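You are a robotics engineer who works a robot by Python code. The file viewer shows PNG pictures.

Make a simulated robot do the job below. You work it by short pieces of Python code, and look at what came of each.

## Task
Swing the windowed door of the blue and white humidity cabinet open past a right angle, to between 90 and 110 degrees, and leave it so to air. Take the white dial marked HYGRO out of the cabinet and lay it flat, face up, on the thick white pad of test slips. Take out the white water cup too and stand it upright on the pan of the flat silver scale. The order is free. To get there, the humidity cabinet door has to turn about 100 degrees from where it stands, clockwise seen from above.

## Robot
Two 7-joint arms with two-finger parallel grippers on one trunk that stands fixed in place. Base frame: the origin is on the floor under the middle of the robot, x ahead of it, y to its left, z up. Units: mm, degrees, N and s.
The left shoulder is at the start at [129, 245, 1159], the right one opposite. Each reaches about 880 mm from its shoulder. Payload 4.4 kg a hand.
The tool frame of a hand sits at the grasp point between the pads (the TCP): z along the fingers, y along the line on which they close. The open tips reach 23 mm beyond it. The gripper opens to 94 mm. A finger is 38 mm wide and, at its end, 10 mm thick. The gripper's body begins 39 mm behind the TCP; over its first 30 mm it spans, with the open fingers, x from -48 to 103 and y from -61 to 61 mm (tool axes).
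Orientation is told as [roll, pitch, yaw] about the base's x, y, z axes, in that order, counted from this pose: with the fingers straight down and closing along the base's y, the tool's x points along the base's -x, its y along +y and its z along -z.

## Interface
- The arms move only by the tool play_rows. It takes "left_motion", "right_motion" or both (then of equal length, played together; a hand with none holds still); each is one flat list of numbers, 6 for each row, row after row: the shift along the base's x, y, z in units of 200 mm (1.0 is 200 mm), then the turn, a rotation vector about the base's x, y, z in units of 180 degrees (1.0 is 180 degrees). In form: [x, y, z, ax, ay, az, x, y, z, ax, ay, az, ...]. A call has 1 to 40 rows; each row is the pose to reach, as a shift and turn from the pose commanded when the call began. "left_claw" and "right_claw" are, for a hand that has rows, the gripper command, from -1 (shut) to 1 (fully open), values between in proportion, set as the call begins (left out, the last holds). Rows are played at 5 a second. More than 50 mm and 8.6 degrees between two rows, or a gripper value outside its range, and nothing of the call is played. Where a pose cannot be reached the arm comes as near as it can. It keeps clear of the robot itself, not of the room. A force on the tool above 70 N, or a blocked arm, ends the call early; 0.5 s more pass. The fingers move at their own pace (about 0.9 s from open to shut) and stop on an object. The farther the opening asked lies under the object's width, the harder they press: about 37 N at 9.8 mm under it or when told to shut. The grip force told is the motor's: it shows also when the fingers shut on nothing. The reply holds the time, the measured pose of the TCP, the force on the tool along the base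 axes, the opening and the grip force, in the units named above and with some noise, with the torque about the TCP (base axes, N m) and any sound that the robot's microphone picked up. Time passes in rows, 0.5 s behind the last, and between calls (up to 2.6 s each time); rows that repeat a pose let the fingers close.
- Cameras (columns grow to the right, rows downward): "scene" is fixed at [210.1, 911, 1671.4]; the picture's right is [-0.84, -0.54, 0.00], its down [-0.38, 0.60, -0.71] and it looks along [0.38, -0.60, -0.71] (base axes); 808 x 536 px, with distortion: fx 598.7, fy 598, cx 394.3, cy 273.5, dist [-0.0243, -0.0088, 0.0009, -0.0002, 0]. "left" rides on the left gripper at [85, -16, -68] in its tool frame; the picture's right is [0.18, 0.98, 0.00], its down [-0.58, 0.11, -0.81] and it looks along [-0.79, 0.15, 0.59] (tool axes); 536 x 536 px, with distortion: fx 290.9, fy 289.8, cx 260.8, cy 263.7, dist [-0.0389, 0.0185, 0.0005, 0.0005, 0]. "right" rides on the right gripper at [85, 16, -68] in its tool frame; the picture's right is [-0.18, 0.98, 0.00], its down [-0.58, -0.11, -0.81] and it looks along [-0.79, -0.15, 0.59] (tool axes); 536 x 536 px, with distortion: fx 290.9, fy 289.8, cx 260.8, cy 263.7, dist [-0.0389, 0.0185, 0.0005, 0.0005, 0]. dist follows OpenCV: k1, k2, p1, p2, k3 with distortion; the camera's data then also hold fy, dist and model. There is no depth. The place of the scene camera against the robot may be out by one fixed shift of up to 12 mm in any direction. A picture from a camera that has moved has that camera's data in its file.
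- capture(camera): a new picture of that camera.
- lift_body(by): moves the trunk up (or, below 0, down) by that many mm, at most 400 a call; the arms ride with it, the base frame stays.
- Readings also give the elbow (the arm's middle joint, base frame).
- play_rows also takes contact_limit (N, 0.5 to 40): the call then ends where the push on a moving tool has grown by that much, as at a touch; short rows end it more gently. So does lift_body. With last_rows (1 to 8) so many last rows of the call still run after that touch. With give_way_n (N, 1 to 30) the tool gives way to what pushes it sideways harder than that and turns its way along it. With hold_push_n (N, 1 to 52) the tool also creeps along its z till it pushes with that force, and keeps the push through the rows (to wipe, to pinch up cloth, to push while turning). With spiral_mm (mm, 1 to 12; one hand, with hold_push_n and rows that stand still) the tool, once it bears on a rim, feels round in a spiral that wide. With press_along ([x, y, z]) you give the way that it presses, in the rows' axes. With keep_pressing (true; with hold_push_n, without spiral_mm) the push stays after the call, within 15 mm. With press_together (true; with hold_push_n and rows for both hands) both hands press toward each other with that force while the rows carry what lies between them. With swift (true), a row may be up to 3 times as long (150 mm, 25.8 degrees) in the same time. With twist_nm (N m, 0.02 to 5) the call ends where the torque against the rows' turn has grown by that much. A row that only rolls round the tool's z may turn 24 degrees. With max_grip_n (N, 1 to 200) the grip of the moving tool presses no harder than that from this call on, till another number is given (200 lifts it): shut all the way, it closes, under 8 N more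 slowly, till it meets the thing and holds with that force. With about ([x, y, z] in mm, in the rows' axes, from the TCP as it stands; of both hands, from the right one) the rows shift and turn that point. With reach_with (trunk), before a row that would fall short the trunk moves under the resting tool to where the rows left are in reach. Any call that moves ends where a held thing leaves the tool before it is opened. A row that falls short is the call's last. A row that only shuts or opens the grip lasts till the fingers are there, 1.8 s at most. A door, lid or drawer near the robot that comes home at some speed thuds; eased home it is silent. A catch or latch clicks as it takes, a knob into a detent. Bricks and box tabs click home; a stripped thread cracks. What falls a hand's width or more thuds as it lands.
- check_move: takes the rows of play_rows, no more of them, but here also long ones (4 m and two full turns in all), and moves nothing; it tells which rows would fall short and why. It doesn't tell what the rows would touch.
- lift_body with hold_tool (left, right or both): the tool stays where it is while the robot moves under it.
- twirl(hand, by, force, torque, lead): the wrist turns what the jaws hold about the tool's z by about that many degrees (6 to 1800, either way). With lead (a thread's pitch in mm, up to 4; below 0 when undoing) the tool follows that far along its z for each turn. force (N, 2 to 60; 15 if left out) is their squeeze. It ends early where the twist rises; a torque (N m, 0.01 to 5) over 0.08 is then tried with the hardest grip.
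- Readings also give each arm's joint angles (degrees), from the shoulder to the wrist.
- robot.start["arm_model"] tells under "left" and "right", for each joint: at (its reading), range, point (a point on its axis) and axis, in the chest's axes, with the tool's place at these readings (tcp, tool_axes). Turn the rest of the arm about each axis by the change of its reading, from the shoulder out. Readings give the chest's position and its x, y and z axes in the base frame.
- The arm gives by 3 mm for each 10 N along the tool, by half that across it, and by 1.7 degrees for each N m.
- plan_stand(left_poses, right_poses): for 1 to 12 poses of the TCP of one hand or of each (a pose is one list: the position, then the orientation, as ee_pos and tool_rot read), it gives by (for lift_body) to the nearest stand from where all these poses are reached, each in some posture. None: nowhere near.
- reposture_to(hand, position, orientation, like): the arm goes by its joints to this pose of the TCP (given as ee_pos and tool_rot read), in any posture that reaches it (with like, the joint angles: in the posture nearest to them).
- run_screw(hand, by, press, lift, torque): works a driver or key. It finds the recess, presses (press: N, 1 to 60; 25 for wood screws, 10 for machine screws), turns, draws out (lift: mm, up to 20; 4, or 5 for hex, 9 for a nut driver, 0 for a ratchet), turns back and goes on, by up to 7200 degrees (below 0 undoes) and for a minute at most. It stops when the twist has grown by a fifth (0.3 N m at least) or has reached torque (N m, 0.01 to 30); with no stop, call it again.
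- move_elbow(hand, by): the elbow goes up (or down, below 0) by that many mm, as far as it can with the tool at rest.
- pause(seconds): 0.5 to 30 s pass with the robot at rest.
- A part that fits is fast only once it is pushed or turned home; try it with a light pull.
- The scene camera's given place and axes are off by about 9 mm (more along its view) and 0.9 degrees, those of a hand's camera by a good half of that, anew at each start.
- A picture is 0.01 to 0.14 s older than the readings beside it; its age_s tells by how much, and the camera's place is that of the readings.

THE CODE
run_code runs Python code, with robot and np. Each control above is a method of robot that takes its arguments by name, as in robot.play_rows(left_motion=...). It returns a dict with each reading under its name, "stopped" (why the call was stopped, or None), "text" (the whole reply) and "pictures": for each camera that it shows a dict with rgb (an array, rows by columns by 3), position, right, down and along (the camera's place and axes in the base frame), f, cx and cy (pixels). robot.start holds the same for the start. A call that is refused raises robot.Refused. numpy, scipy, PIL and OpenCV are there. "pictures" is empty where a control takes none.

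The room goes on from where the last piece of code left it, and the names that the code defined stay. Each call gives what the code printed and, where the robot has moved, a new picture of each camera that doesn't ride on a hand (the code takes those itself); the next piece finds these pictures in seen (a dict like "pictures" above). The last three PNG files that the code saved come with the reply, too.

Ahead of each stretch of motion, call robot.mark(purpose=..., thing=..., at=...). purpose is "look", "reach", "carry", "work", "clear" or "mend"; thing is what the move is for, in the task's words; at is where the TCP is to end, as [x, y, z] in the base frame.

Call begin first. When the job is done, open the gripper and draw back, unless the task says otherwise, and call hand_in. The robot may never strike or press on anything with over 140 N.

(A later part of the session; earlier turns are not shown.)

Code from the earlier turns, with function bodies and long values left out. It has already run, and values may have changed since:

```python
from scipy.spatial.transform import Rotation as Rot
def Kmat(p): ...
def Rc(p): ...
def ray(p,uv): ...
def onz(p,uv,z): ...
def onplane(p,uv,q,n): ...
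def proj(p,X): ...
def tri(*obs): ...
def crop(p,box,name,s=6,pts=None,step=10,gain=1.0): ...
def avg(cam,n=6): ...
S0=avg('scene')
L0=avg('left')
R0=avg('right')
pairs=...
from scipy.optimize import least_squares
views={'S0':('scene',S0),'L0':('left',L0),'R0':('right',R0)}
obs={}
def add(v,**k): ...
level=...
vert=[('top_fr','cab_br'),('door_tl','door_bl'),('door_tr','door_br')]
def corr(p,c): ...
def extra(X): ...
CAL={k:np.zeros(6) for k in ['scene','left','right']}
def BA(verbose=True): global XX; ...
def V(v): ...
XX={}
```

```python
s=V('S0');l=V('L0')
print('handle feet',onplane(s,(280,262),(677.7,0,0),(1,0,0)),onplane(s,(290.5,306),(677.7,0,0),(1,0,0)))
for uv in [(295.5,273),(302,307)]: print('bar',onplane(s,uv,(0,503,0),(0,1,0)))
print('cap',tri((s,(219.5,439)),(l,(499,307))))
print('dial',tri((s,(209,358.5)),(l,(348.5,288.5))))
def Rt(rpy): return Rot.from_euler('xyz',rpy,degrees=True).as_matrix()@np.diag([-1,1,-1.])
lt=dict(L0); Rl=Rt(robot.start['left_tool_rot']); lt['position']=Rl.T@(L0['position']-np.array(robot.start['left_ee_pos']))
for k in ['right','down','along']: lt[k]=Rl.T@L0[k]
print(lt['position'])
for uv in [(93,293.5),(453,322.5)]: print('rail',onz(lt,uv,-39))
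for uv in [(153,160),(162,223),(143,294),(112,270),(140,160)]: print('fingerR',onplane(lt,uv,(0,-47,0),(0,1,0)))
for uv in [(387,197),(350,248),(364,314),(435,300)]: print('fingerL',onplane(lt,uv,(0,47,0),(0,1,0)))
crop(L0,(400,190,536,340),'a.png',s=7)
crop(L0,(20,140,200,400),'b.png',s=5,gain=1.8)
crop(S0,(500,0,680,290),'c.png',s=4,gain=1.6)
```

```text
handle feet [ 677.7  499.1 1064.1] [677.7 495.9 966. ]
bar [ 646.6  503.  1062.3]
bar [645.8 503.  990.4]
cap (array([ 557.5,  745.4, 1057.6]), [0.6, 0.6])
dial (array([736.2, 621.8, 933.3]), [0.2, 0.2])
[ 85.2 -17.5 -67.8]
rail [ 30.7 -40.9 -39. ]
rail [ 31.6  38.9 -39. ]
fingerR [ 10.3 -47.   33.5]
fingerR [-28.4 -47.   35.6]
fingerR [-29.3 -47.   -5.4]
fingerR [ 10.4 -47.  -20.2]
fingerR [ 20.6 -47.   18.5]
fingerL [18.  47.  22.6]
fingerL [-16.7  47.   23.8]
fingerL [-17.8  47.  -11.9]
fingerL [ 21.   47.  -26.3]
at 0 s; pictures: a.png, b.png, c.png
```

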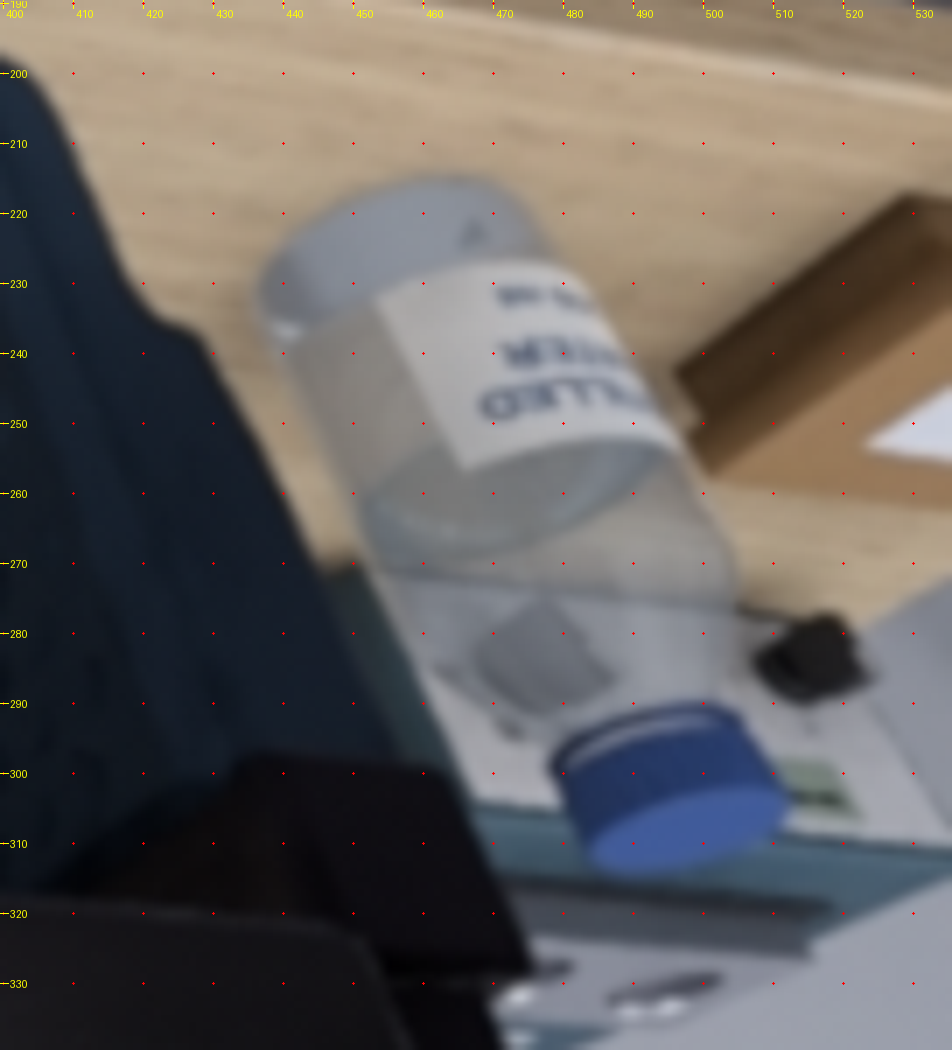

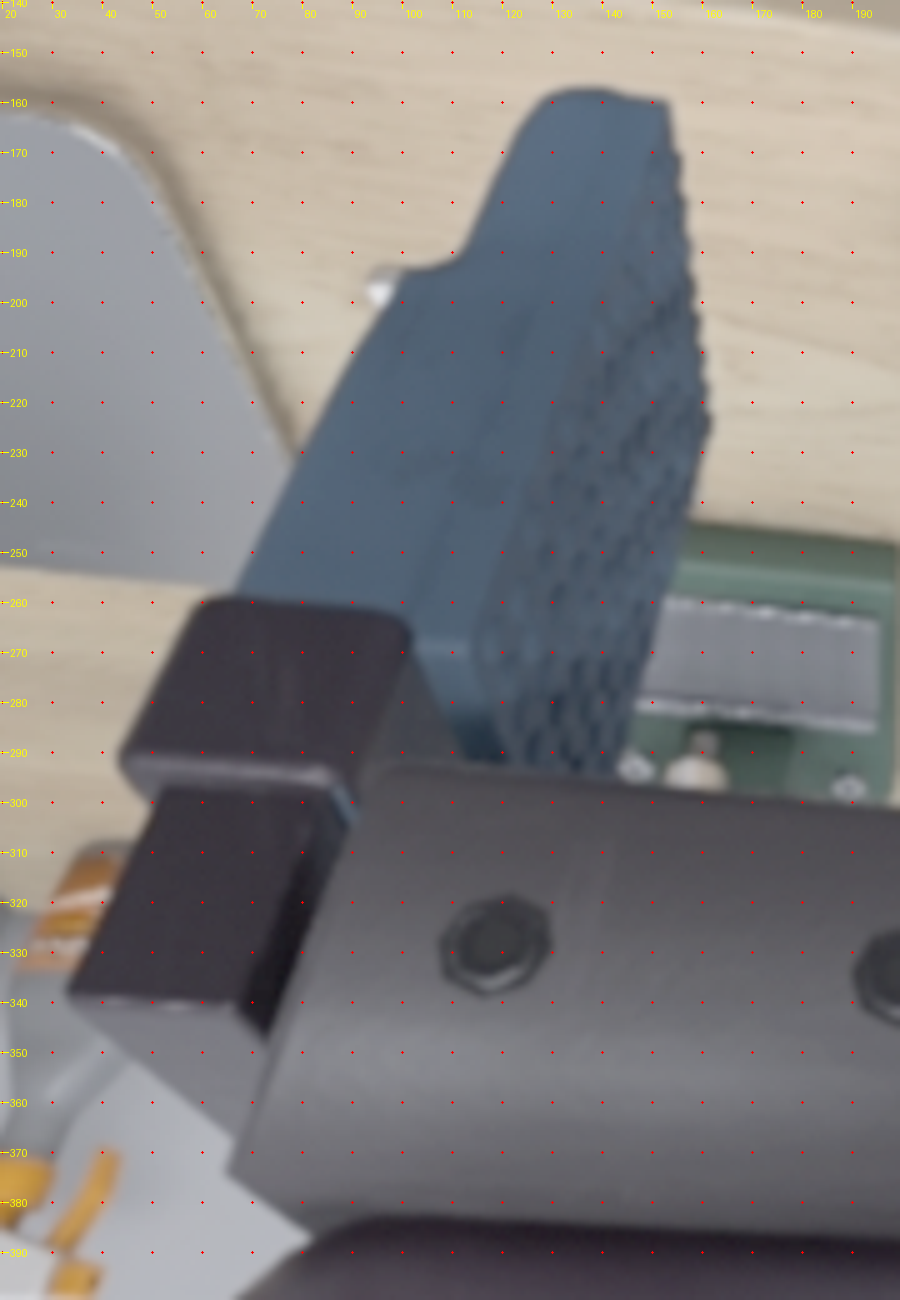

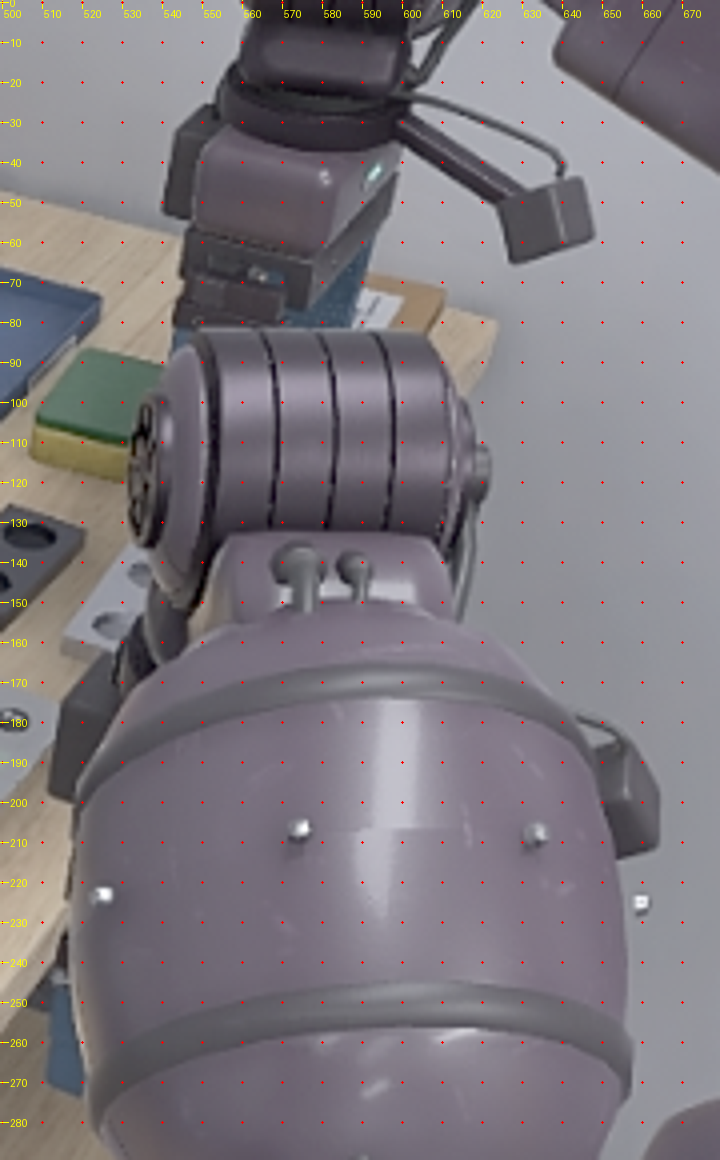

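```python
AM=robot.start['arm_model']['left']
ST=robot.start
def fk(q,st=None):
    st=st or ST
    R=np.eye(3);t=np.zeros(3);pts=[]
    for i in range(7):
        p=np.array(AM['point'][i]);a=np.array(AM['axis'][i]);a=a/np.linalg.norm(a)
        pts.append(R@p+t)
        Ri=Rot.from_rotvec(a*np.radians(q[i]-AM['at'][i])).as_matrix()
        t=R@(p-Ri@p)+t;R=R@Ri
    C=np.array(st['chest axes']).T;c=np.array(st['chest position'])
    return C@(R@np.array(AM['tcp'])+t)+c, C@R@np.array(AM['tool_axes']).T,[C@p+c for p in pts]
print(fk(AM['at']))
lo,hi=np.array(AM['range']).T
def ik(p,R,q0,w=0.03):
    def f(q):
        a,B,_=fk(q); return np.r_[a-p,np.degrees(Rot.from_matrix(B@R.T).as_rotvec())*3,w*(q-q0)]
    r=least_squares(f,np.clip(q0,lo+.01,hi-.01),bounds=(lo,hi)); return r.x,np.linalg.norm(r.fun[:6])
def Rh(yaw,tilt):
    # camera on top; fingers toward yaw, tilted down by tilt
    y,t=np.radians([yaw,tilt]); z=np.array([np.cos(y)*np.cos(t),np.sin(y)*np.cos(t),-np.sin(t)]); x=np.array([np.cos(y)*np.sin(t),np.sin(y)*np.sin(t),np.cos(t)])
    return np.array([x,np.cross(z,x),z]).T
def rpy(R): return Rot.from_matrix(R@np.diag([-1,1,-1.])).as_euler('xyz',degrees=True)
p0=np.array(ST['left_ee_pos']);Ra=Rt(ST['left_tool_rot'])
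Rb=Rh(25,15);p1=np.array([646,503,1030])-80*Rb[:,2]
rv=Rot.from_matrix(Rb@Ra.T).as_rotvec();print(np.degrees(rv))
for rr in [rv,rv*(1-2*np.pi/np.linalg.norm(rv))]:
    q=np.array(AM['at'])
    for i,u in enumerate(np.linspace(0,1,21)):
        q,e=ik(p0+(p1-p0)*u,Rot.from_rotvec(rr*u).as_matrix()@Ra,q)
        if i%4==0: print(round(u,2),q,round(e,1),fk(q)[2][3],fk(q)[2][5])
    print()
for z in (912,916,920,924): print(z,'cup base front',onz(s,(237,330),z),'right',onz(s,(253.3,313),z),'floor/wall',onz(s,(279,312),z),onz(s,(254,299.5),z))
# bottle profile
bc=np.array([557.5,745.4])
for p,uvs in [(s,[(203,470),(206,480),(215,498),(224,515),(268,495),(262,475),(256,456),(248,446),(203,442),(237,439)]),(l,[(437,232),(450,262),(458,279),(467,290),(504,273),(496,255),(478,225),(503,284)])]:
    for uv in uvs:
        o,d=ray(p,uv);t=np.dot(bc-o[:2],d[:2])/np.dot(d[:2],d[:2]);X=o+t*d;print(uv,'r',round(np.linalg.norm(X[:2]-bc),1),'z',round(X[2]))
```

```text
(array([ 348.3,  369.1, 1174.6]), array([[-1.,  0.,  0.],
       [ 0.,  1.,  0.],
       [ 0.,  0., -1.]]), [array([ 124.7,  171.2, 1158.6]), array([ 128.1,  245.1, 1157.9]), array([ 133.1,  357.3, 1156.7]), array([ 169.1,  618.2, 1174.4]), array([ 239.6,  552. , 1236.7]), array([ 348.2,  369. , 1336.5]), array([ 348.2,  369.1, 1281.5])])
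[  96.7   21.2 -126. ]
0.0 [   8.9   90.2   48.7  139.4  -57.6  115.  -120.8] 0.0 [ 169.2  618.1 1175.6] [ 348.5  368.9 1337.5]
0.2 [   6.   102.8   36.3  138.3  -75.   112.6 -151.7] 0.0 [ 182.9  605.2 1249.7] [ 393.8  334.8 1303.2]
0.4 [  17.2  136.9    0.5  140.7  -90.2   81.1 -172. ] 8.1 [ 188.6  500.3 1427.1] [ 413.8  306.6 1247.6]
0.6 [  -0.1  147.     0.2  142.6 -122.2   73.8 -172. ] 23.6 [ 247.8  449.1 1449.3] [ 409.3  309.3 1175.7]
0.8 [ -11.1  147.    -8.   140.  -163.5   72.5 -172. ] 45.0 [ 282.4  455.8 1426. ] [ 399.7  364.1 1112.6]
1.0 [ -24.3  147.     1.5  130.8 -164.    75.5 -172. ] 113.8 [ 321.7  458.  1394.6] [ 440.6  372.6 1080. ]

0.0 [   8.9   90.2   48.7  139.4  -57.6  115.  -120.8] 0.0 [ 169.2  618.1 1175.6] [ 348.5  368.9 1337.5]
0.2 [   4.8   76.3   50.   134.   -65.4  102.4 -101.8] 0.0 [ 141.2  613.9 1087.9] [ 362.1  448.  1298. ]
0.4 [  2.8  62.8  49.5 133.1 -78.1  85.8 -80.6] 0.0 [ 113.1  588.8 1007. ] [ 354.7  491.7 1236.4]
0.6 [   4.6   49.5   44.7  135.6 -101.2   70.6  -52.2] 0.0 [105.6 543.3 930.5] [ 351.   489.  1169.8]
0.8 [  14.8   32.4   37.4  137.4 -137.5   69.8  -20.5] 0.0 [155.5 456.4 848.1] [ 374.   450.7 1117.7]
1.0 [   9.6   62.9   15.5  131.5 -164.    69.7   56.4] 19.8 [152.4 579.7 988.8] [ 433.8  418.3 1111.9]

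912 cup base front [753.5 548.7 912. ] right [755.5 507.9 912. ] floor/wall [721.3 483.6 912. ] [774.6 485.  912. ]
916 cup base front [750.6 550.7 916. ] right [752.7 510.1 916. ] floor/wall [718.6 485.9 916. ] [771.6 487.3 916. ]
920 cup base front [747.8 552.6 920. ] right [749.8 512.3 920. ] floor/wall [715.9 488.2 920. ] [768.6 489.6 920. ]
924 cup base front [744.9 554.6 924. ] right [746.9 514.4 924. ] floor/wall [713.2 490.5 924. ] [765.6 491.9 924. ]
(203, 470) r 29.7 z 1019
(206, 480) r 31.8 z 996
(215, 498) r 32.3 z 948
(224, 515) r 32.4 z 896
(268, 495) r 27.3 z 885
(262, 475) r 29.0 z 943
(256, 456) r 30.1 z 993
(248, 446) r 25.6 z 1021
(203, 442) r 16.7 z 1069
(237, 439) r 17.1 z 1044
(437, 232) r 28.5 z 898
(450, 262) r 30.3 z 964
(458, 279) r 30.4 z 997
(467, 290) r 25.8 z 1019
(504, 273) r 25.6 z 1011
(496, 255) r 28.6 z 980
(478, 225) r 28.8 z 918
(503, 284) r 17.9 z 1027
at 0 s; pictures: none, as the robot has not moved
```

```python
CMD={'p':p0.copy(),'R':Ra.copy()}
def rows(poses):
    out=[]
    for p,R in poses:
        out+=list((np.array(p)-CMD['p'])/200)+list(Rot.from_matrix(R@CMD['R'].T).as_rotvec()/np.pi)
    return [float(x) for x in out]
def W(w): return (np.array(w[:3],float),Rh(w[3],w[4]))
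H=np.array([683,681.])
def swing(w,th,H=H):
    c,s_=np.cos(np.radians(-th)),np.sin(np.radians(-th));d=np.array(w[:2])-H
    return [H[0]+c*d[0]-s_*d[1],H[1]+s_*d[0]+c*d[1],w[2],w[3]-th,w[4]]
g=[641,503,1078,0,70]
seq=[[430,414,1160,-120,84],[515,460,1140,-60,77],[600,503,1115,0,70],g]+[swing(g,a) for a in (20,40,60,80,97)]
e=swing(g,97)
seq+=[[e[0]-10,e[1]+5,1170,-97,70],[470,620,1170,-50,55],[560,540,1050,0,25],[680,540,990,0,20],[765,540,975,0,20],[600,520,1020,0,20],[560,300,1040,-15,20],[650,20,1000,-25,20],[660,20,965,-25,20],[570,60,1020,-25,25],[560,330,1060,0,35],[660,590,1000,15,45],[736,622,955,15,45],[600,540,1020,10,45],[600,250,1030,0,45],[630,200,940,-10,45]]
print(robot.check_move(left_motion=rows([W(w) for w in seq]))['text'])
q=np.array(AM['at']);prev=np.r_[p0,-180,90]
for w in seq:
    for u in np.linspace(0,1,5)[1:]:
        q,er=ik(*W(prev+(np.array(w)-prev)*u),q)
    prev=np.array(w);print(np.array(w),q,round(er,1),fk(q)[2][3])
```

```text
Traceback (most recent call last):
  File "code8", line 17, in <module>
    print(robot.check_move(left_motion=rows([W(w) for w in seq]))['text'])
          ~~~~~~~~~~~~~~~~^^^^^^^^^^^^^^^^^^^^^^^^^^^^^^^^^^^^^^^
Refused: row 24 goes too far
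at 0 s; pictures: scene
```

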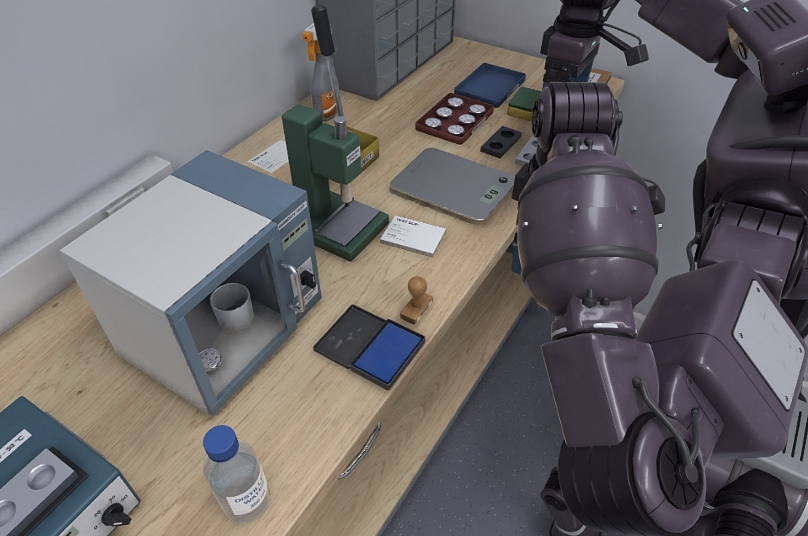

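```python
print(robot.check_move(left_motion=rows([W(w) for w in seq[:22]]))['text'])
q=np.array(AM['at']);prev=np.r_[p0,-180,90]
for w in seq:
    for u in np.linspace(0,1,5)[1:]:
        q,er=ik(*W(prev+(np.array(w)-prev)*u),q)
    prev=np.array(w);print(np.array(w),q,round(er,1),fk(q)[2][3])
```

```text
left hand would fall short: row 3, 4, 5, 12, 13, 14, 15, 16, 17, 18, 19, 20, 21, 22 (row 3: joint 7 at its end (1 is at the shoulder); short by 53.0 mm and 162.0 degrees; another posture of the arm reaches the last pose; with reach_with the robot looks for a place from which the rows are in reach)
[ 430  414 1160 -120   84] [  0.6  96.4  41.3 123.4 -64.5 105.6 -78.7] 0.0 [ 166.8  614.8 1211.6]
[ 515  460 1140  -60   77] [ -3.9 102.   34.2 109.4 -67.2  87.4 -34.6] 0.0 [ 175.   608.2 1241.1]
[ 600  503 1115    0   70] [-11.4 115.2  26.1 100.9 -74.5  62.6  19.9] 0.0 [ 208.6  580.  1306.2]
[ 641  503 1078    0   70] [-25.7 126.3  27.4  93.5 -64.9  49.7  14.9] 0.0 [ 258.6  545.2 1338.2]
[ 582.7  528.1 1078.   -20.    70. ] [-18.7 109.2  30.6  99.1 -70.4  61.3  -7.6] 0.0 [ 190.   596.1 1274.1]
[ 536.4  571.6 1078.   -40.    70. ] [-17.5  97.4  36.5  96.7 -70.1  74.7 -34.9] 0.0 [ 147.3  615.3 1217.3]
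[ 507.8  628.4 1078.   -60.    70. ] [-15.8  94.5  36.3  86.9 -66.4  85.6 -64.5] 0.0 [ 139.4  618.  1201. ]
[ 500.4  691.5 1078.   -80.    70. ] [ -7.3 101.4  19.4  70.1 -58.   91.8 -97.6] 0.0 [ 171.1  611.1 1229.1]
[ 511.4  744.4 1078.   -97.    70. ] [  37.1   92.9  -10.1   51.3  -75.9  109.5 -121.7] 0.0 [ 233.7  606.6 1182. ]
[ 501.4  749.4 1170.   -97.    70. ] [  63.   100.5  -37.1   46.2  -69.3  115.  -124. ] 0.1 [ 241.8  596.4 1242.7]
[ 470  620 1170  -50   55] [ 56.2 132.6 -62.2  93.4 -18.5  66.7 -82. ] 0.0 [ 100.4  551.1 1371.6]
[ 560  540 1050    0   25] [ 83.3 122.3 -95.1 122.6 -15.1 -15.7 -59.9] 0.1 [ 120.9  591.2 1298.4]
[680 540 990   0  20] [ 81.7 101.  -95.7 103.1 -32.1 -21.6 -42.2] 0.0 [ 246.2  596.  1240.4]
[765 540 975   0  20] [ 83.4  88.8 -94.6  86.4 -30.8 -16.3 -41.7] 0.0 [ 315.7  575.1 1206.4]
[ 600  520 1020    0   20] [ 83.5 113.1 -98.2 119.3 -29.  -25.2 -47.3] 0.0 [ 175.2  599.4 1274.9]
[ 560  300 1040  -15   20] [ 89.1 102.8 -94.7 142.9  -9.3 -43.1 -71.9] 0.0 [ 240.2  594.2 1255.7]
[ 650   20 1000  -25   20] [ 97.5  52.9 -92.1 121.3   2.9 -61.8 -78.7] 0.0 [ 486.3  410.  1172.7]
[660  20 965 -25  20] [ 94.2  50.9 -93.1 117.4  -1.6 -60.  -77.3] 0.0 [ 487.8  405.1 1148.5]
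[ 570   60 1020  -25   25] [ 99.3  61.1 -92.8 137.8   8.9 -69.1 -79.6] 0.0 [ 461.5  450.  1199.3]
[ 560  330 1060    0   35] [ 135.4  102.7 -133.1  142.    24.8  -51.4  -84.6] 0.0 [ 238.4  582.4 1298. ]
[ 660  590 1000   15   45] [ 129.8  100.4 -141.4   98.2   57.7  -22.9 -114.8] 0.0 [ 251.6  580.9 1291.7]
[736 622 955  15  45] [ 119.2   81.5 -147.    76.9   75.7   -6.  -118.6] 0.1 [ 359.6  531.9 1284.3]
[ 600  540 1020   10   45] [ 132.2  113.4 -135.1  114.2   54.7  -33.1 -121.9] 0.0 [ 176.4  600.8 1266.1]
[ 600  250 1030    0   45] [ 129.    81.6 -124.3  134.6   38.4  -54.7  -77.8] 0.0 [ 356.6  516.  1326.5]
[630 200 940 -10  45] [ 115.5   68.8 -121.6  125.5   23.8  -48.9  -71.6] 0.0 [ 428.8  472.1 1275.9]
at 0 s; pictures: scene
```

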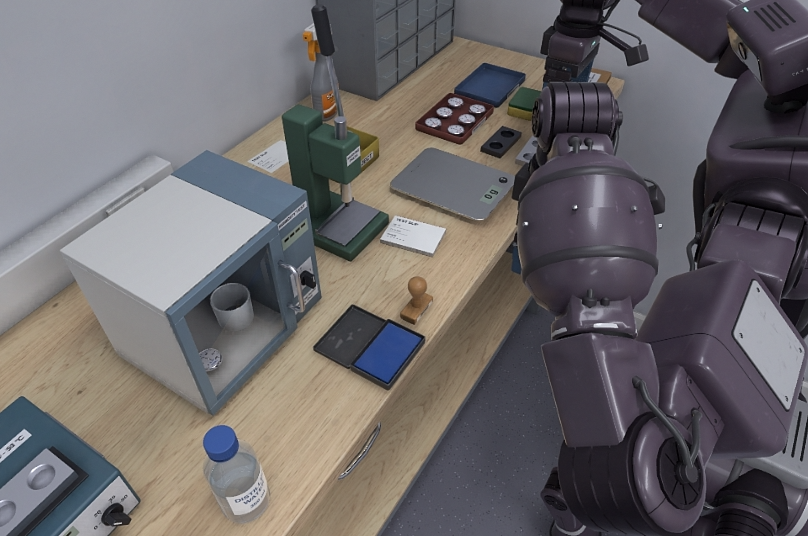

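```python
def rows(poses):
    out=[];pv=np.zeros(3)
    for p,R in poses:
        v=Rot.from_matrix(R@CMD['R'].T).as_rotvec();n=np.linalg.norm(v)
        if n>1e-6:
            v2=v*(1-2*np.pi/n)
            if np.linalg.norm(v2-pv)<np.linalg.norm(v-pv): v=v2
        pv=v
        out+=list((np.array(p)-CMD['p'])/200)+list(v/np.pi)
    return [float(x) for x in out]
print(robot.check_move(left_motion=rows([W(w) for w in seq[:22]]))['text'])
```

```text
every row is in reach
at 0 s; pictures: scene
```

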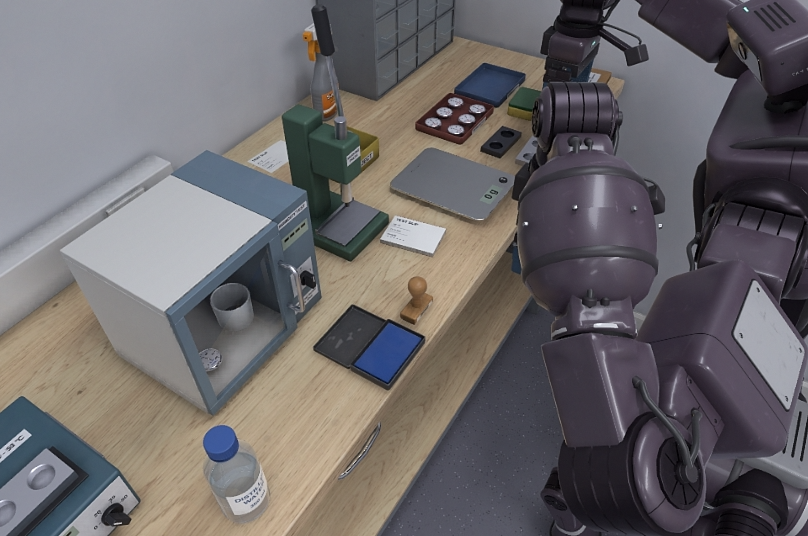

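```python
from scipy.interpolate import PchipInterpolator
CMD['w']=np.r_[p0,-180,90]
def path(ws,step=35,dang=7.8,ramp=3):
    A=np.vstack([CMD['w']]+[np.array(w,float) for w in ws])
    cost=lambda D: np.maximum(np.linalg.norm(D[:,:3],axis=1)/step,np.linalg.norm(D[:,3:],axis=1)/dang)
    t=np.r_[0,np.cumsum(cost(np.diff(A,axis=0)))]
    F=PchipInterpolator(t,A)(np.linspace(0,t[-1],800))
    sN=np.r_[0,np.cumsum(cost(np.diff(F,axis=0)))]
    n=1
    while True:
        v=np.minimum(1,np.minimum(np.arange(1,n+1),np.arange(n,0,-1))/ramp)
        if v.sum()>=sN[-1]: break
        n+=1
    u=np.cumsum(v)/v.sum()*sN[-1]
    return [np.array([np.interp(x,sN,F[:,k]) for k in range(5)]) for x in u]
def show(r):
    for k in ['stopped','t','left_ee_pos','left_tool_rot','left_force','left_ft_torque','left_grip_width','left_finger_force','left_joint angles','left_elbow','chest position']: print(k,r.get(k))
def play(ws,opening=None,**kw):
    global last
    if opening is not None: kw['left_claw']=float(np.clip(opening/47-1,-1,1))
    r=robot.play_rows(left_motion=rows([W(w) for w in ws]),**kw); last=r
    print('\n'.join(x for x in r['text'].split('\n') if not x.startswith(('right_','chest axes','trunk'))))
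    if r['stopped']:
        CMD['p']=np.array(r['left_ee_pos']);CMD['R']=Rt(r['left_tool_rot']);R=CMD['R']
        CMD['w']=np.r_[CMD['p'],np.degrees(np.arctan2(R[0,1],-R[1,1])),np.degrees(np.arctan2(-R[2,2],R[2,0]))]
    else:
        CMD['w']=np.array(ws[-1],float);CMD['p'],CMD['R']=W(ws[-1])
    print('cmd',CMD['w'],rpy(CMD['R']),'stopped',r['stopped'])
    return r
pre=[605,503,1112,0,70]
ws=path([pre]);print(len(ws),robot.check_move(left_motion=rows([W(w) for w in ws]))['text'])
robot.mark(purpose='reach',thing='humidity cabinet door',at=[641,503,1078])
r=play(ws,opening=38)
views['L1']=('left',avg('left'));views['S1']=('scene',avg('scene'))
crop(views['L1'][1],(0,0,536,400),'a.png',s=3,step=20,gain=1.2)
```

```text
26 every row is in reach
t: 5.7
left_ee_pos: [606.5, 503.0, 1112.5]
left_tool_rot: [-0.1, 19.8, -179.8]
left_force: [0.0, 0.0, 0.1]
left_ft_torque: [-0.03, 0.01, 0.0]
left_grip_width: 38.0
left_finger_force: 0.0
left_joint angles: [-13.5, 116.3, 27.3, 100.1, -73.8, 61.6, 19.8]
left_elbow: [215.0, 576.4, 1309.5]
left joints allow a turn about the tool's z of: [190.0, -150.0]
chest position: [107.0, -0.1, 1164.6]
cmd [ 605.  503. 1112.    0.   70.] [  0.  20. 180.] stopped None
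at 6 s; pictures: scene, a.png
```

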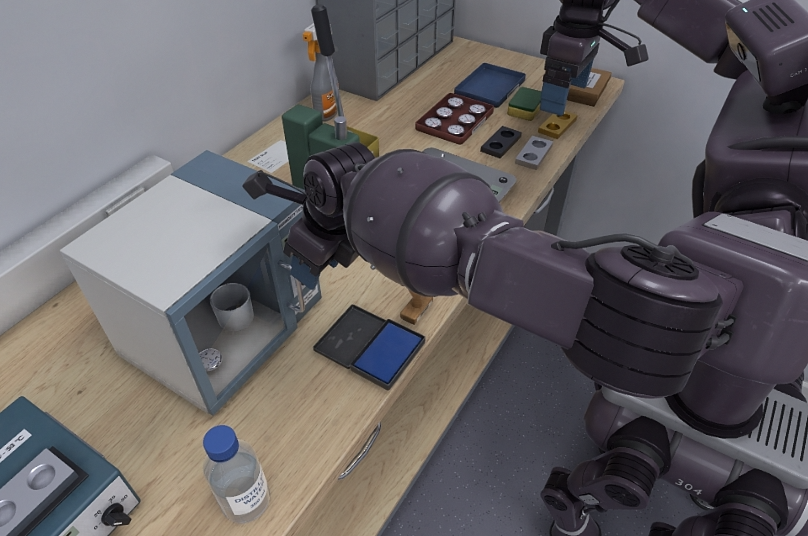

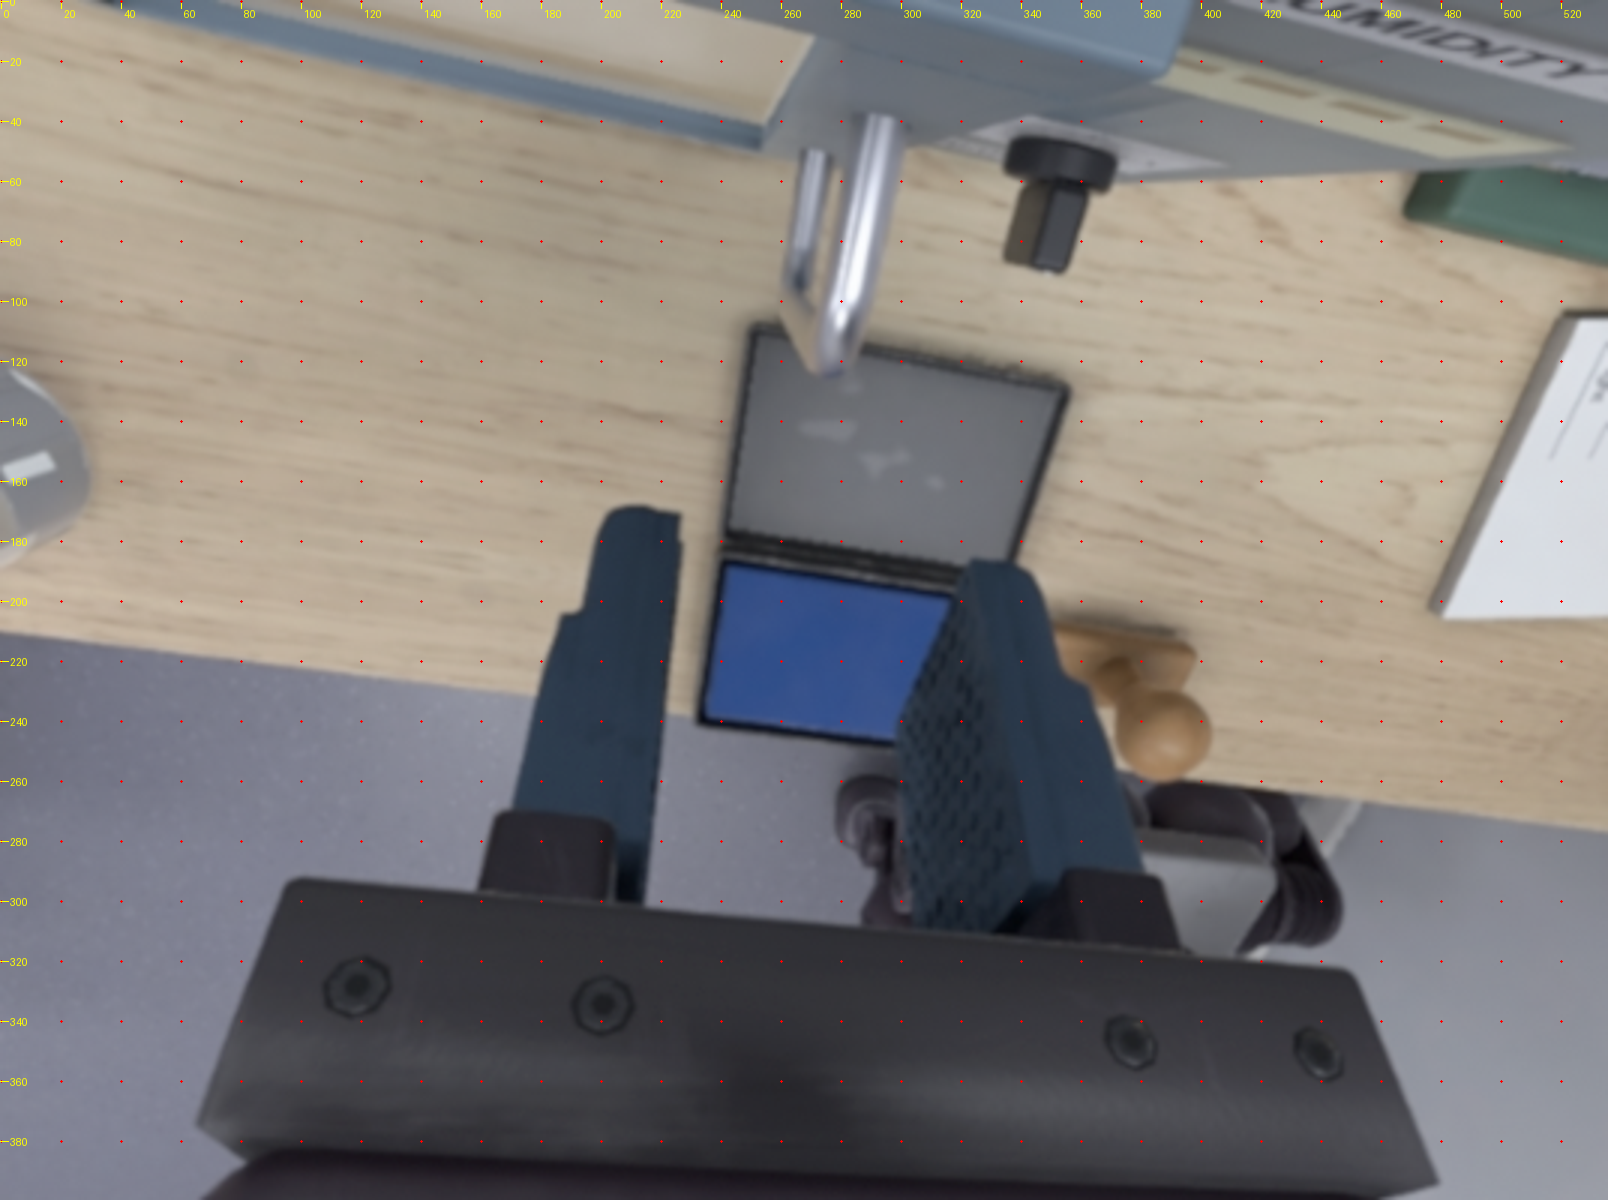

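```python
add('L1',ink_fl=(241,187.2),ink_nl=(234,238.8),lid_fl=(249.7,107.3),lid_fr=(356.3,128.5),smudge=(311.3,160.3),ball=(387.3,244.3),pad_nl=(480.3,205.5),pad_fl=(526,105.5),door_tr=(388,25.5),press_b=(467.5,71.5),hfoot_t=(292,38),hfoot_b=(271,49.3),win_br=(254,41.5))
add('S0',hfoot_t=(280,262),hfoot_b=(290.5,306),win_br=(286.2,328.3))
add('L0',hfoot_b=(303,284.5))
def toolcam(c):
    ax=np.array([[0.1836,0.983,0],[-0.5806,0.1084,-0.8069],[-0.7932,0.1481,0.5907]])
    q=dict(L0);q['position']=np.array([85,-16,-68.]);q['right'],q['down'],q['along']=ax
    return corr(q,c)
BA()
t=toolcam(CAL['left']);print(t['position'])
for uv in [(226.5,171),(323,186),(298.5,241),(153,160),(162,223),(387,197),(350,248)]: print(uv,onz(t,uv,23))
```

```text
S0 rms 0.38 [('hfoot_b', array([-1.9, -0.3]))]
L0 rms 0.31 []
R0 rms 0.16 []
L1 rms 0.17 []
scene [-8.0, 4.76, 8.87, -1.01, -0.21, 0.29] [3.37, 3.67, 5.94, 0.18, 0.21, 0.19]
left [-2.02, -0.23, -1.42, -0.5, -0.01, 0.02] [1.09, 2.25, 2.21, 0.18, 0.17, 0.2]
right [0.76, 0.09, -1.38, -0.09, 0.16, -0.1] [2.64, 2.31, 2.41, 0.26, 0.26, 0.21]
ink_nr [497.6 403.9 915.3] [0.9 0.8 3.4]
ink_nl [496.9 501.8 915.3] [0.7 0.7 3.4]
ink_fl [558.5 502.3 915.3] [0.9 0.7 3.4]
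ink_fr [558.5 404.  915.4] [1.2 0.9 3.4]
lid_fr [632.9 400.8 909.9] [1.3 0.8 3.5]
lid_fl [633.1 505.5 909.8] [1.3 0.8 3.5]
ball [539.1 349.7 961.9] [0.9 0.9 3.2]
cab_br [687.7 414.5 908.3] [2.1 1.2 3.9]
press_b [696.8 314.2 905.3] [1.8 1.3 3.5]
door_br [675.2 491.  915.2] [1.8 1.1 3.8]
smudge [594.9 434.9 905.4] [1.  0.6 3.5]
tare [562.4 -30.9 918.6] [2.3 3.3 4.3]
zero [564.3  33.3 918.5] [1.9 2.7 3.8]
g [561.2  14.8 918.5] [2.  2.8 3.8]
pad_nr [592.3 152.8 910.9] [1.6 2.  3.3]
pad_nl [579.8 225.4 911. ] [1.3 1.6 3.3]
pad_fl [681.6 243.9 910.9] [1.8 1.6 3.3]
pad_fr [693.8 172.9 910.9] [2.4 2.6 3.3]
dialA [ 736.9 -151.3  913.3] [4.  4.8 4.7]
dialB [ 795.  -150.8  913.3] [4.4 4.9 4.7]
hole [ 633. -146.  912.] [3.5 4.9 5.1]
plate_nl [712.5 308.8 931.1] [2.2 1.4 3.6]
top_fl [ 686.8  679.2 1134.9] [2.3 2.2 3.1]
top_bl [ 880.4  680.1 1134.8] [3.8 2.7 3.1]
top_br [ 881.4  415.5 1134.8] [3.7 1.9 3.1]
top_fr [ 687.7  414.6 1134.8] [2.1 1.3 3.1]
top_fm [ 686.8  489.3 1134.8] [2.4 1.8 3.1]
top_bm [ 880.7  490.1 1134.8] [3.8 2.3 3.1]
door_tl [ 676.7  680.1 1135.9] [2.1 2.1 3.1]
door_bl [676.9 680.1 915.3] [2.1 2.1 3.8]
door_tr [ 675.  491. 1136.] [1.8 1.1 3.1]
hfoot_t [ 675.4  500.5 1070.3] [1.7 1.  3.3]
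hfoot_b [675.5 500.1 976.4] [1.6 0.9 3.4]
win_br [680.7 510.1 929. ] [1.6 1.  3.8]
[ 85.9 -18.2 -68.7]
(226.5, 171) [ 16.9 -18.4  23. ]
(323, 186) [16.9 19.6 23. ]
(298.5, 241) [-17.4  19.7  23. ]
(153, 160) [ 17.  -45.1  23. ]
(162, 223) [-16.4 -44.7  23. ]
(387, 197) [16.5 47.5 23. ]
(350, 248) [-17.9  46.8  23. ]
at 6 s; pictures: none, as the robot has not moved
```

```python
l=V('L1');s=V('S0')
print('outer end',onz(l,(277,125),1062),'width',onz(l,(279,80),1070),onz(l,(294.3,82),1070))
for uv in [(283,263),(288,265.3),(292,268),(295.3,273.5),(298.5,290),(302,307),(299,309)]: print('bar',onplane(s,uv,(0,500.5,0),(0,1,0)))
print('door edge',onz(l,(290,3),1135),onz(l,(385,25),1135), onz(l,(394,2),1135))
print('cap',tri((s,(219.5,439)),(V('L0'),(499,307))))
print('bottle edge',onz(l,(29.5,160),907))
crop(S0,(140,285,240,425),'a.png',s=8)
```

```text
outer end [ 643.3  498.6 1062. ] width [ 661.1  502.4 1070. ] [ 661.5  496.1 1070. ]
bar [ 668.9  500.5 1072.1]
bar [ 659.8  500.5 1072.4]
bar [ 652.9  500.5 1070.7]
bar [ 648.5  500.5 1062.2]
bar [ 648.   500.5 1028.3]
bar [647.1 500.5 991.5]
bar [654.1 500.5 982.6]
door edge [ 674.8  510.8 1135. ] [ 675.1  491.2 1135. ] [ 678.7  490.9 1135. ]
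cap (array([ 558.5,  743.9, 1059.6]), [1.6, 1.6])
bottle edge [552.1 710.8 907. ]
at 6 s; pictures: a.png
```

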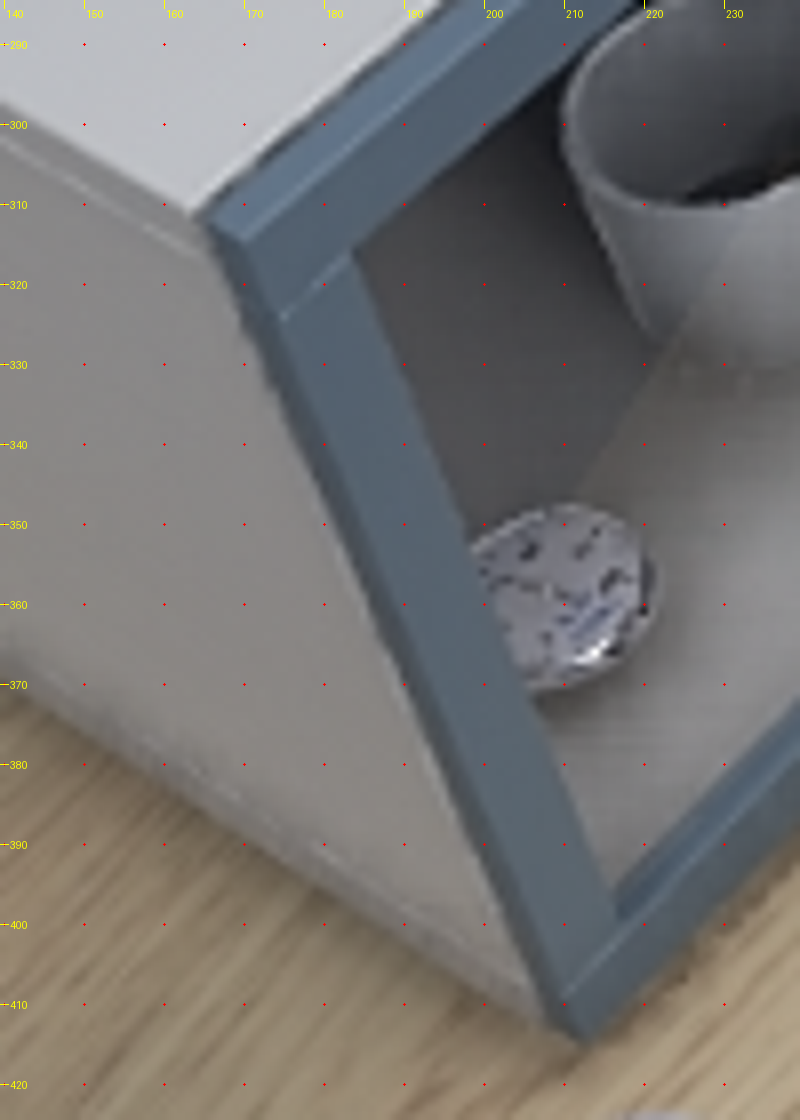

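```python
g=[640.5,499.3,1076,0,70]
ws=path([g],step=20,ramp=2);print(len(ws))
r=play(ws)
r=play([g],opening=0)
p=avg('left',3);crop(p,(100,0,450,320),'a.png',s=3,step=20,gain=1.2)
```

```text
4
t: 7.0
left_ee_pos: [641.4, 498.8, 1076.9]
left_tool_rot: [-0.1, 19.9, -179.8]
left_force: [0.1, -0.2, 0.6]
left_ft_torque: [0.01, 0.0, 0.04]
left_grip_width: 38.0
left_finger_force: 0.1
left_joint angles: [-27.4, 125.5, 30.1, 94.0, -66.7, 50.5, 16.4]
left_elbow: [259.0, 547.3, 1333.2]
left joints allow a turn about the tool's z of: [190.0, -180.0]
chest position: [106.1, -1.1, 1165.8]
cmd [ 640.5  499.3 1076.     0.    70. ] [  0.  20. 180.] stopped None
t: 7.8
left_ee_pos: [640.4, 503.1, 1076.2]
left_tool_rot: [-0.2, 19.9, -179.8]
left_force: [0.1, 8.3, 2.5]
left_mean force: [0.26, 3.54, 1.19]
left_ft_torque: [0.07, 0.07, -0.03]
left_grip_width: 7.9
left_finger_force: 37.0
left_joint angles: [-27.5, 125.4, 30.0, 93.8, -66.8, 50.5, 16.2]
left_elbow: [258.9, 548.4, 1334.0]
left joints allow a turn about the tool's z of: [190.0, -180.0]
chest position: [106.2, -0.6, 1165.7]
cmd [ 640.5  499.3 1076.     0.    70. ] [  0.  20. 180.] stopped None
at 8 s; pictures: scene, a.png
```

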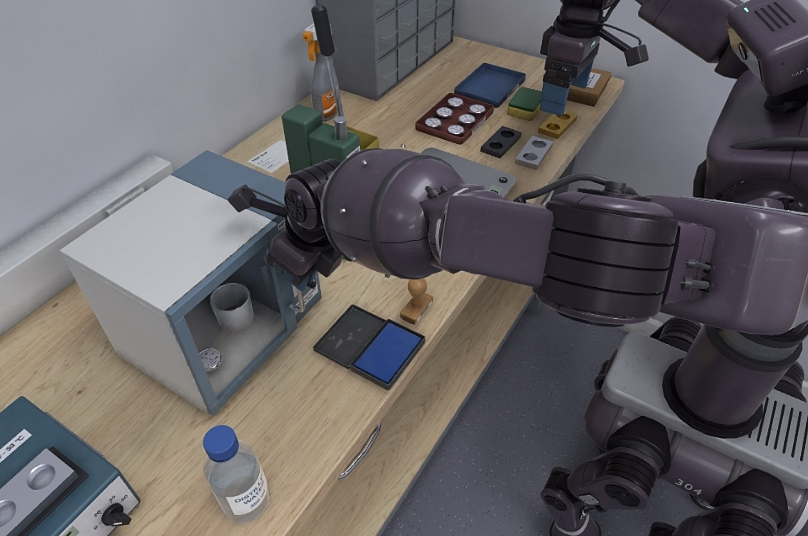

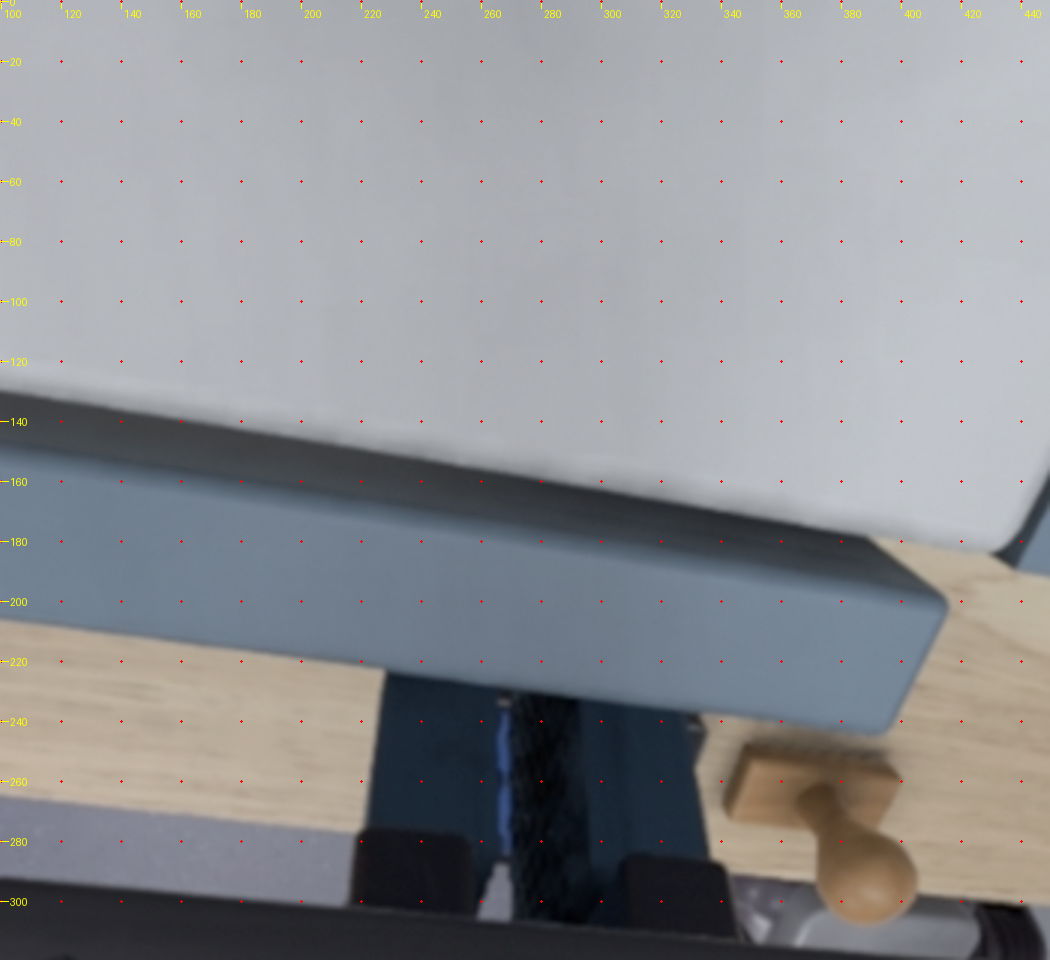

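```python
H=np.array([681,680.]);g2=[640.5,500.7,1076,0,70]
v=np.r_[1,2,3,[4.5]*14,3,2,1];an=np.cumsum(v);print(an[-1])
ws=[swing(g2,a,H) for a in an]
print(robot.check_move(left_motion=rows([W(w) for w in ws+[swing(g2,a,H) for a in (82,90,97)]]))['text'])
robot.mark(purpose='work',thing='humidity cabinet door',at=[float(x) for x in swing(g2,97,H)[:3]])
r=play(ws,give_way_n=5)
views['S2']=('scene',avg('scene'));views['L2']=('left',avg('left'))
crop(views['S2'][1],(100,180,420,536),'a.png',s=3,step=20);crop(views['L2'][1],(0,0,536,400),'b.png',s=2,step=20)
```

```text
75.0
every row is in reach
t: 12.3
left_ee_pos: [493.6, 672.0, 1076.6]
left_tool_rot: [0.1, 20.2, 106.4]
left_force: [-7.3, -3.5, -0.2]
left_ft_torque: [0.05, -0.12, -0.47]
left_grip_width: 7.9
left_finger_force: 37.0
left_joint angles: [-11.7, 95.7, 30.6, 77.0, -64.1, 92.3, -85.8]
left_elbow: [152.1, 618.7, 1203.1]
left joints allow a turn about the tool's z of: [90.0, -260.0]
chest position: [105.8, -1.2, 1165.7]
cmd [ 497.3  672.7 1076.   -75.    70. ] [  0.  20. 105.] stopped None
at 12 s; pictures: scene, a.png, b.png
```

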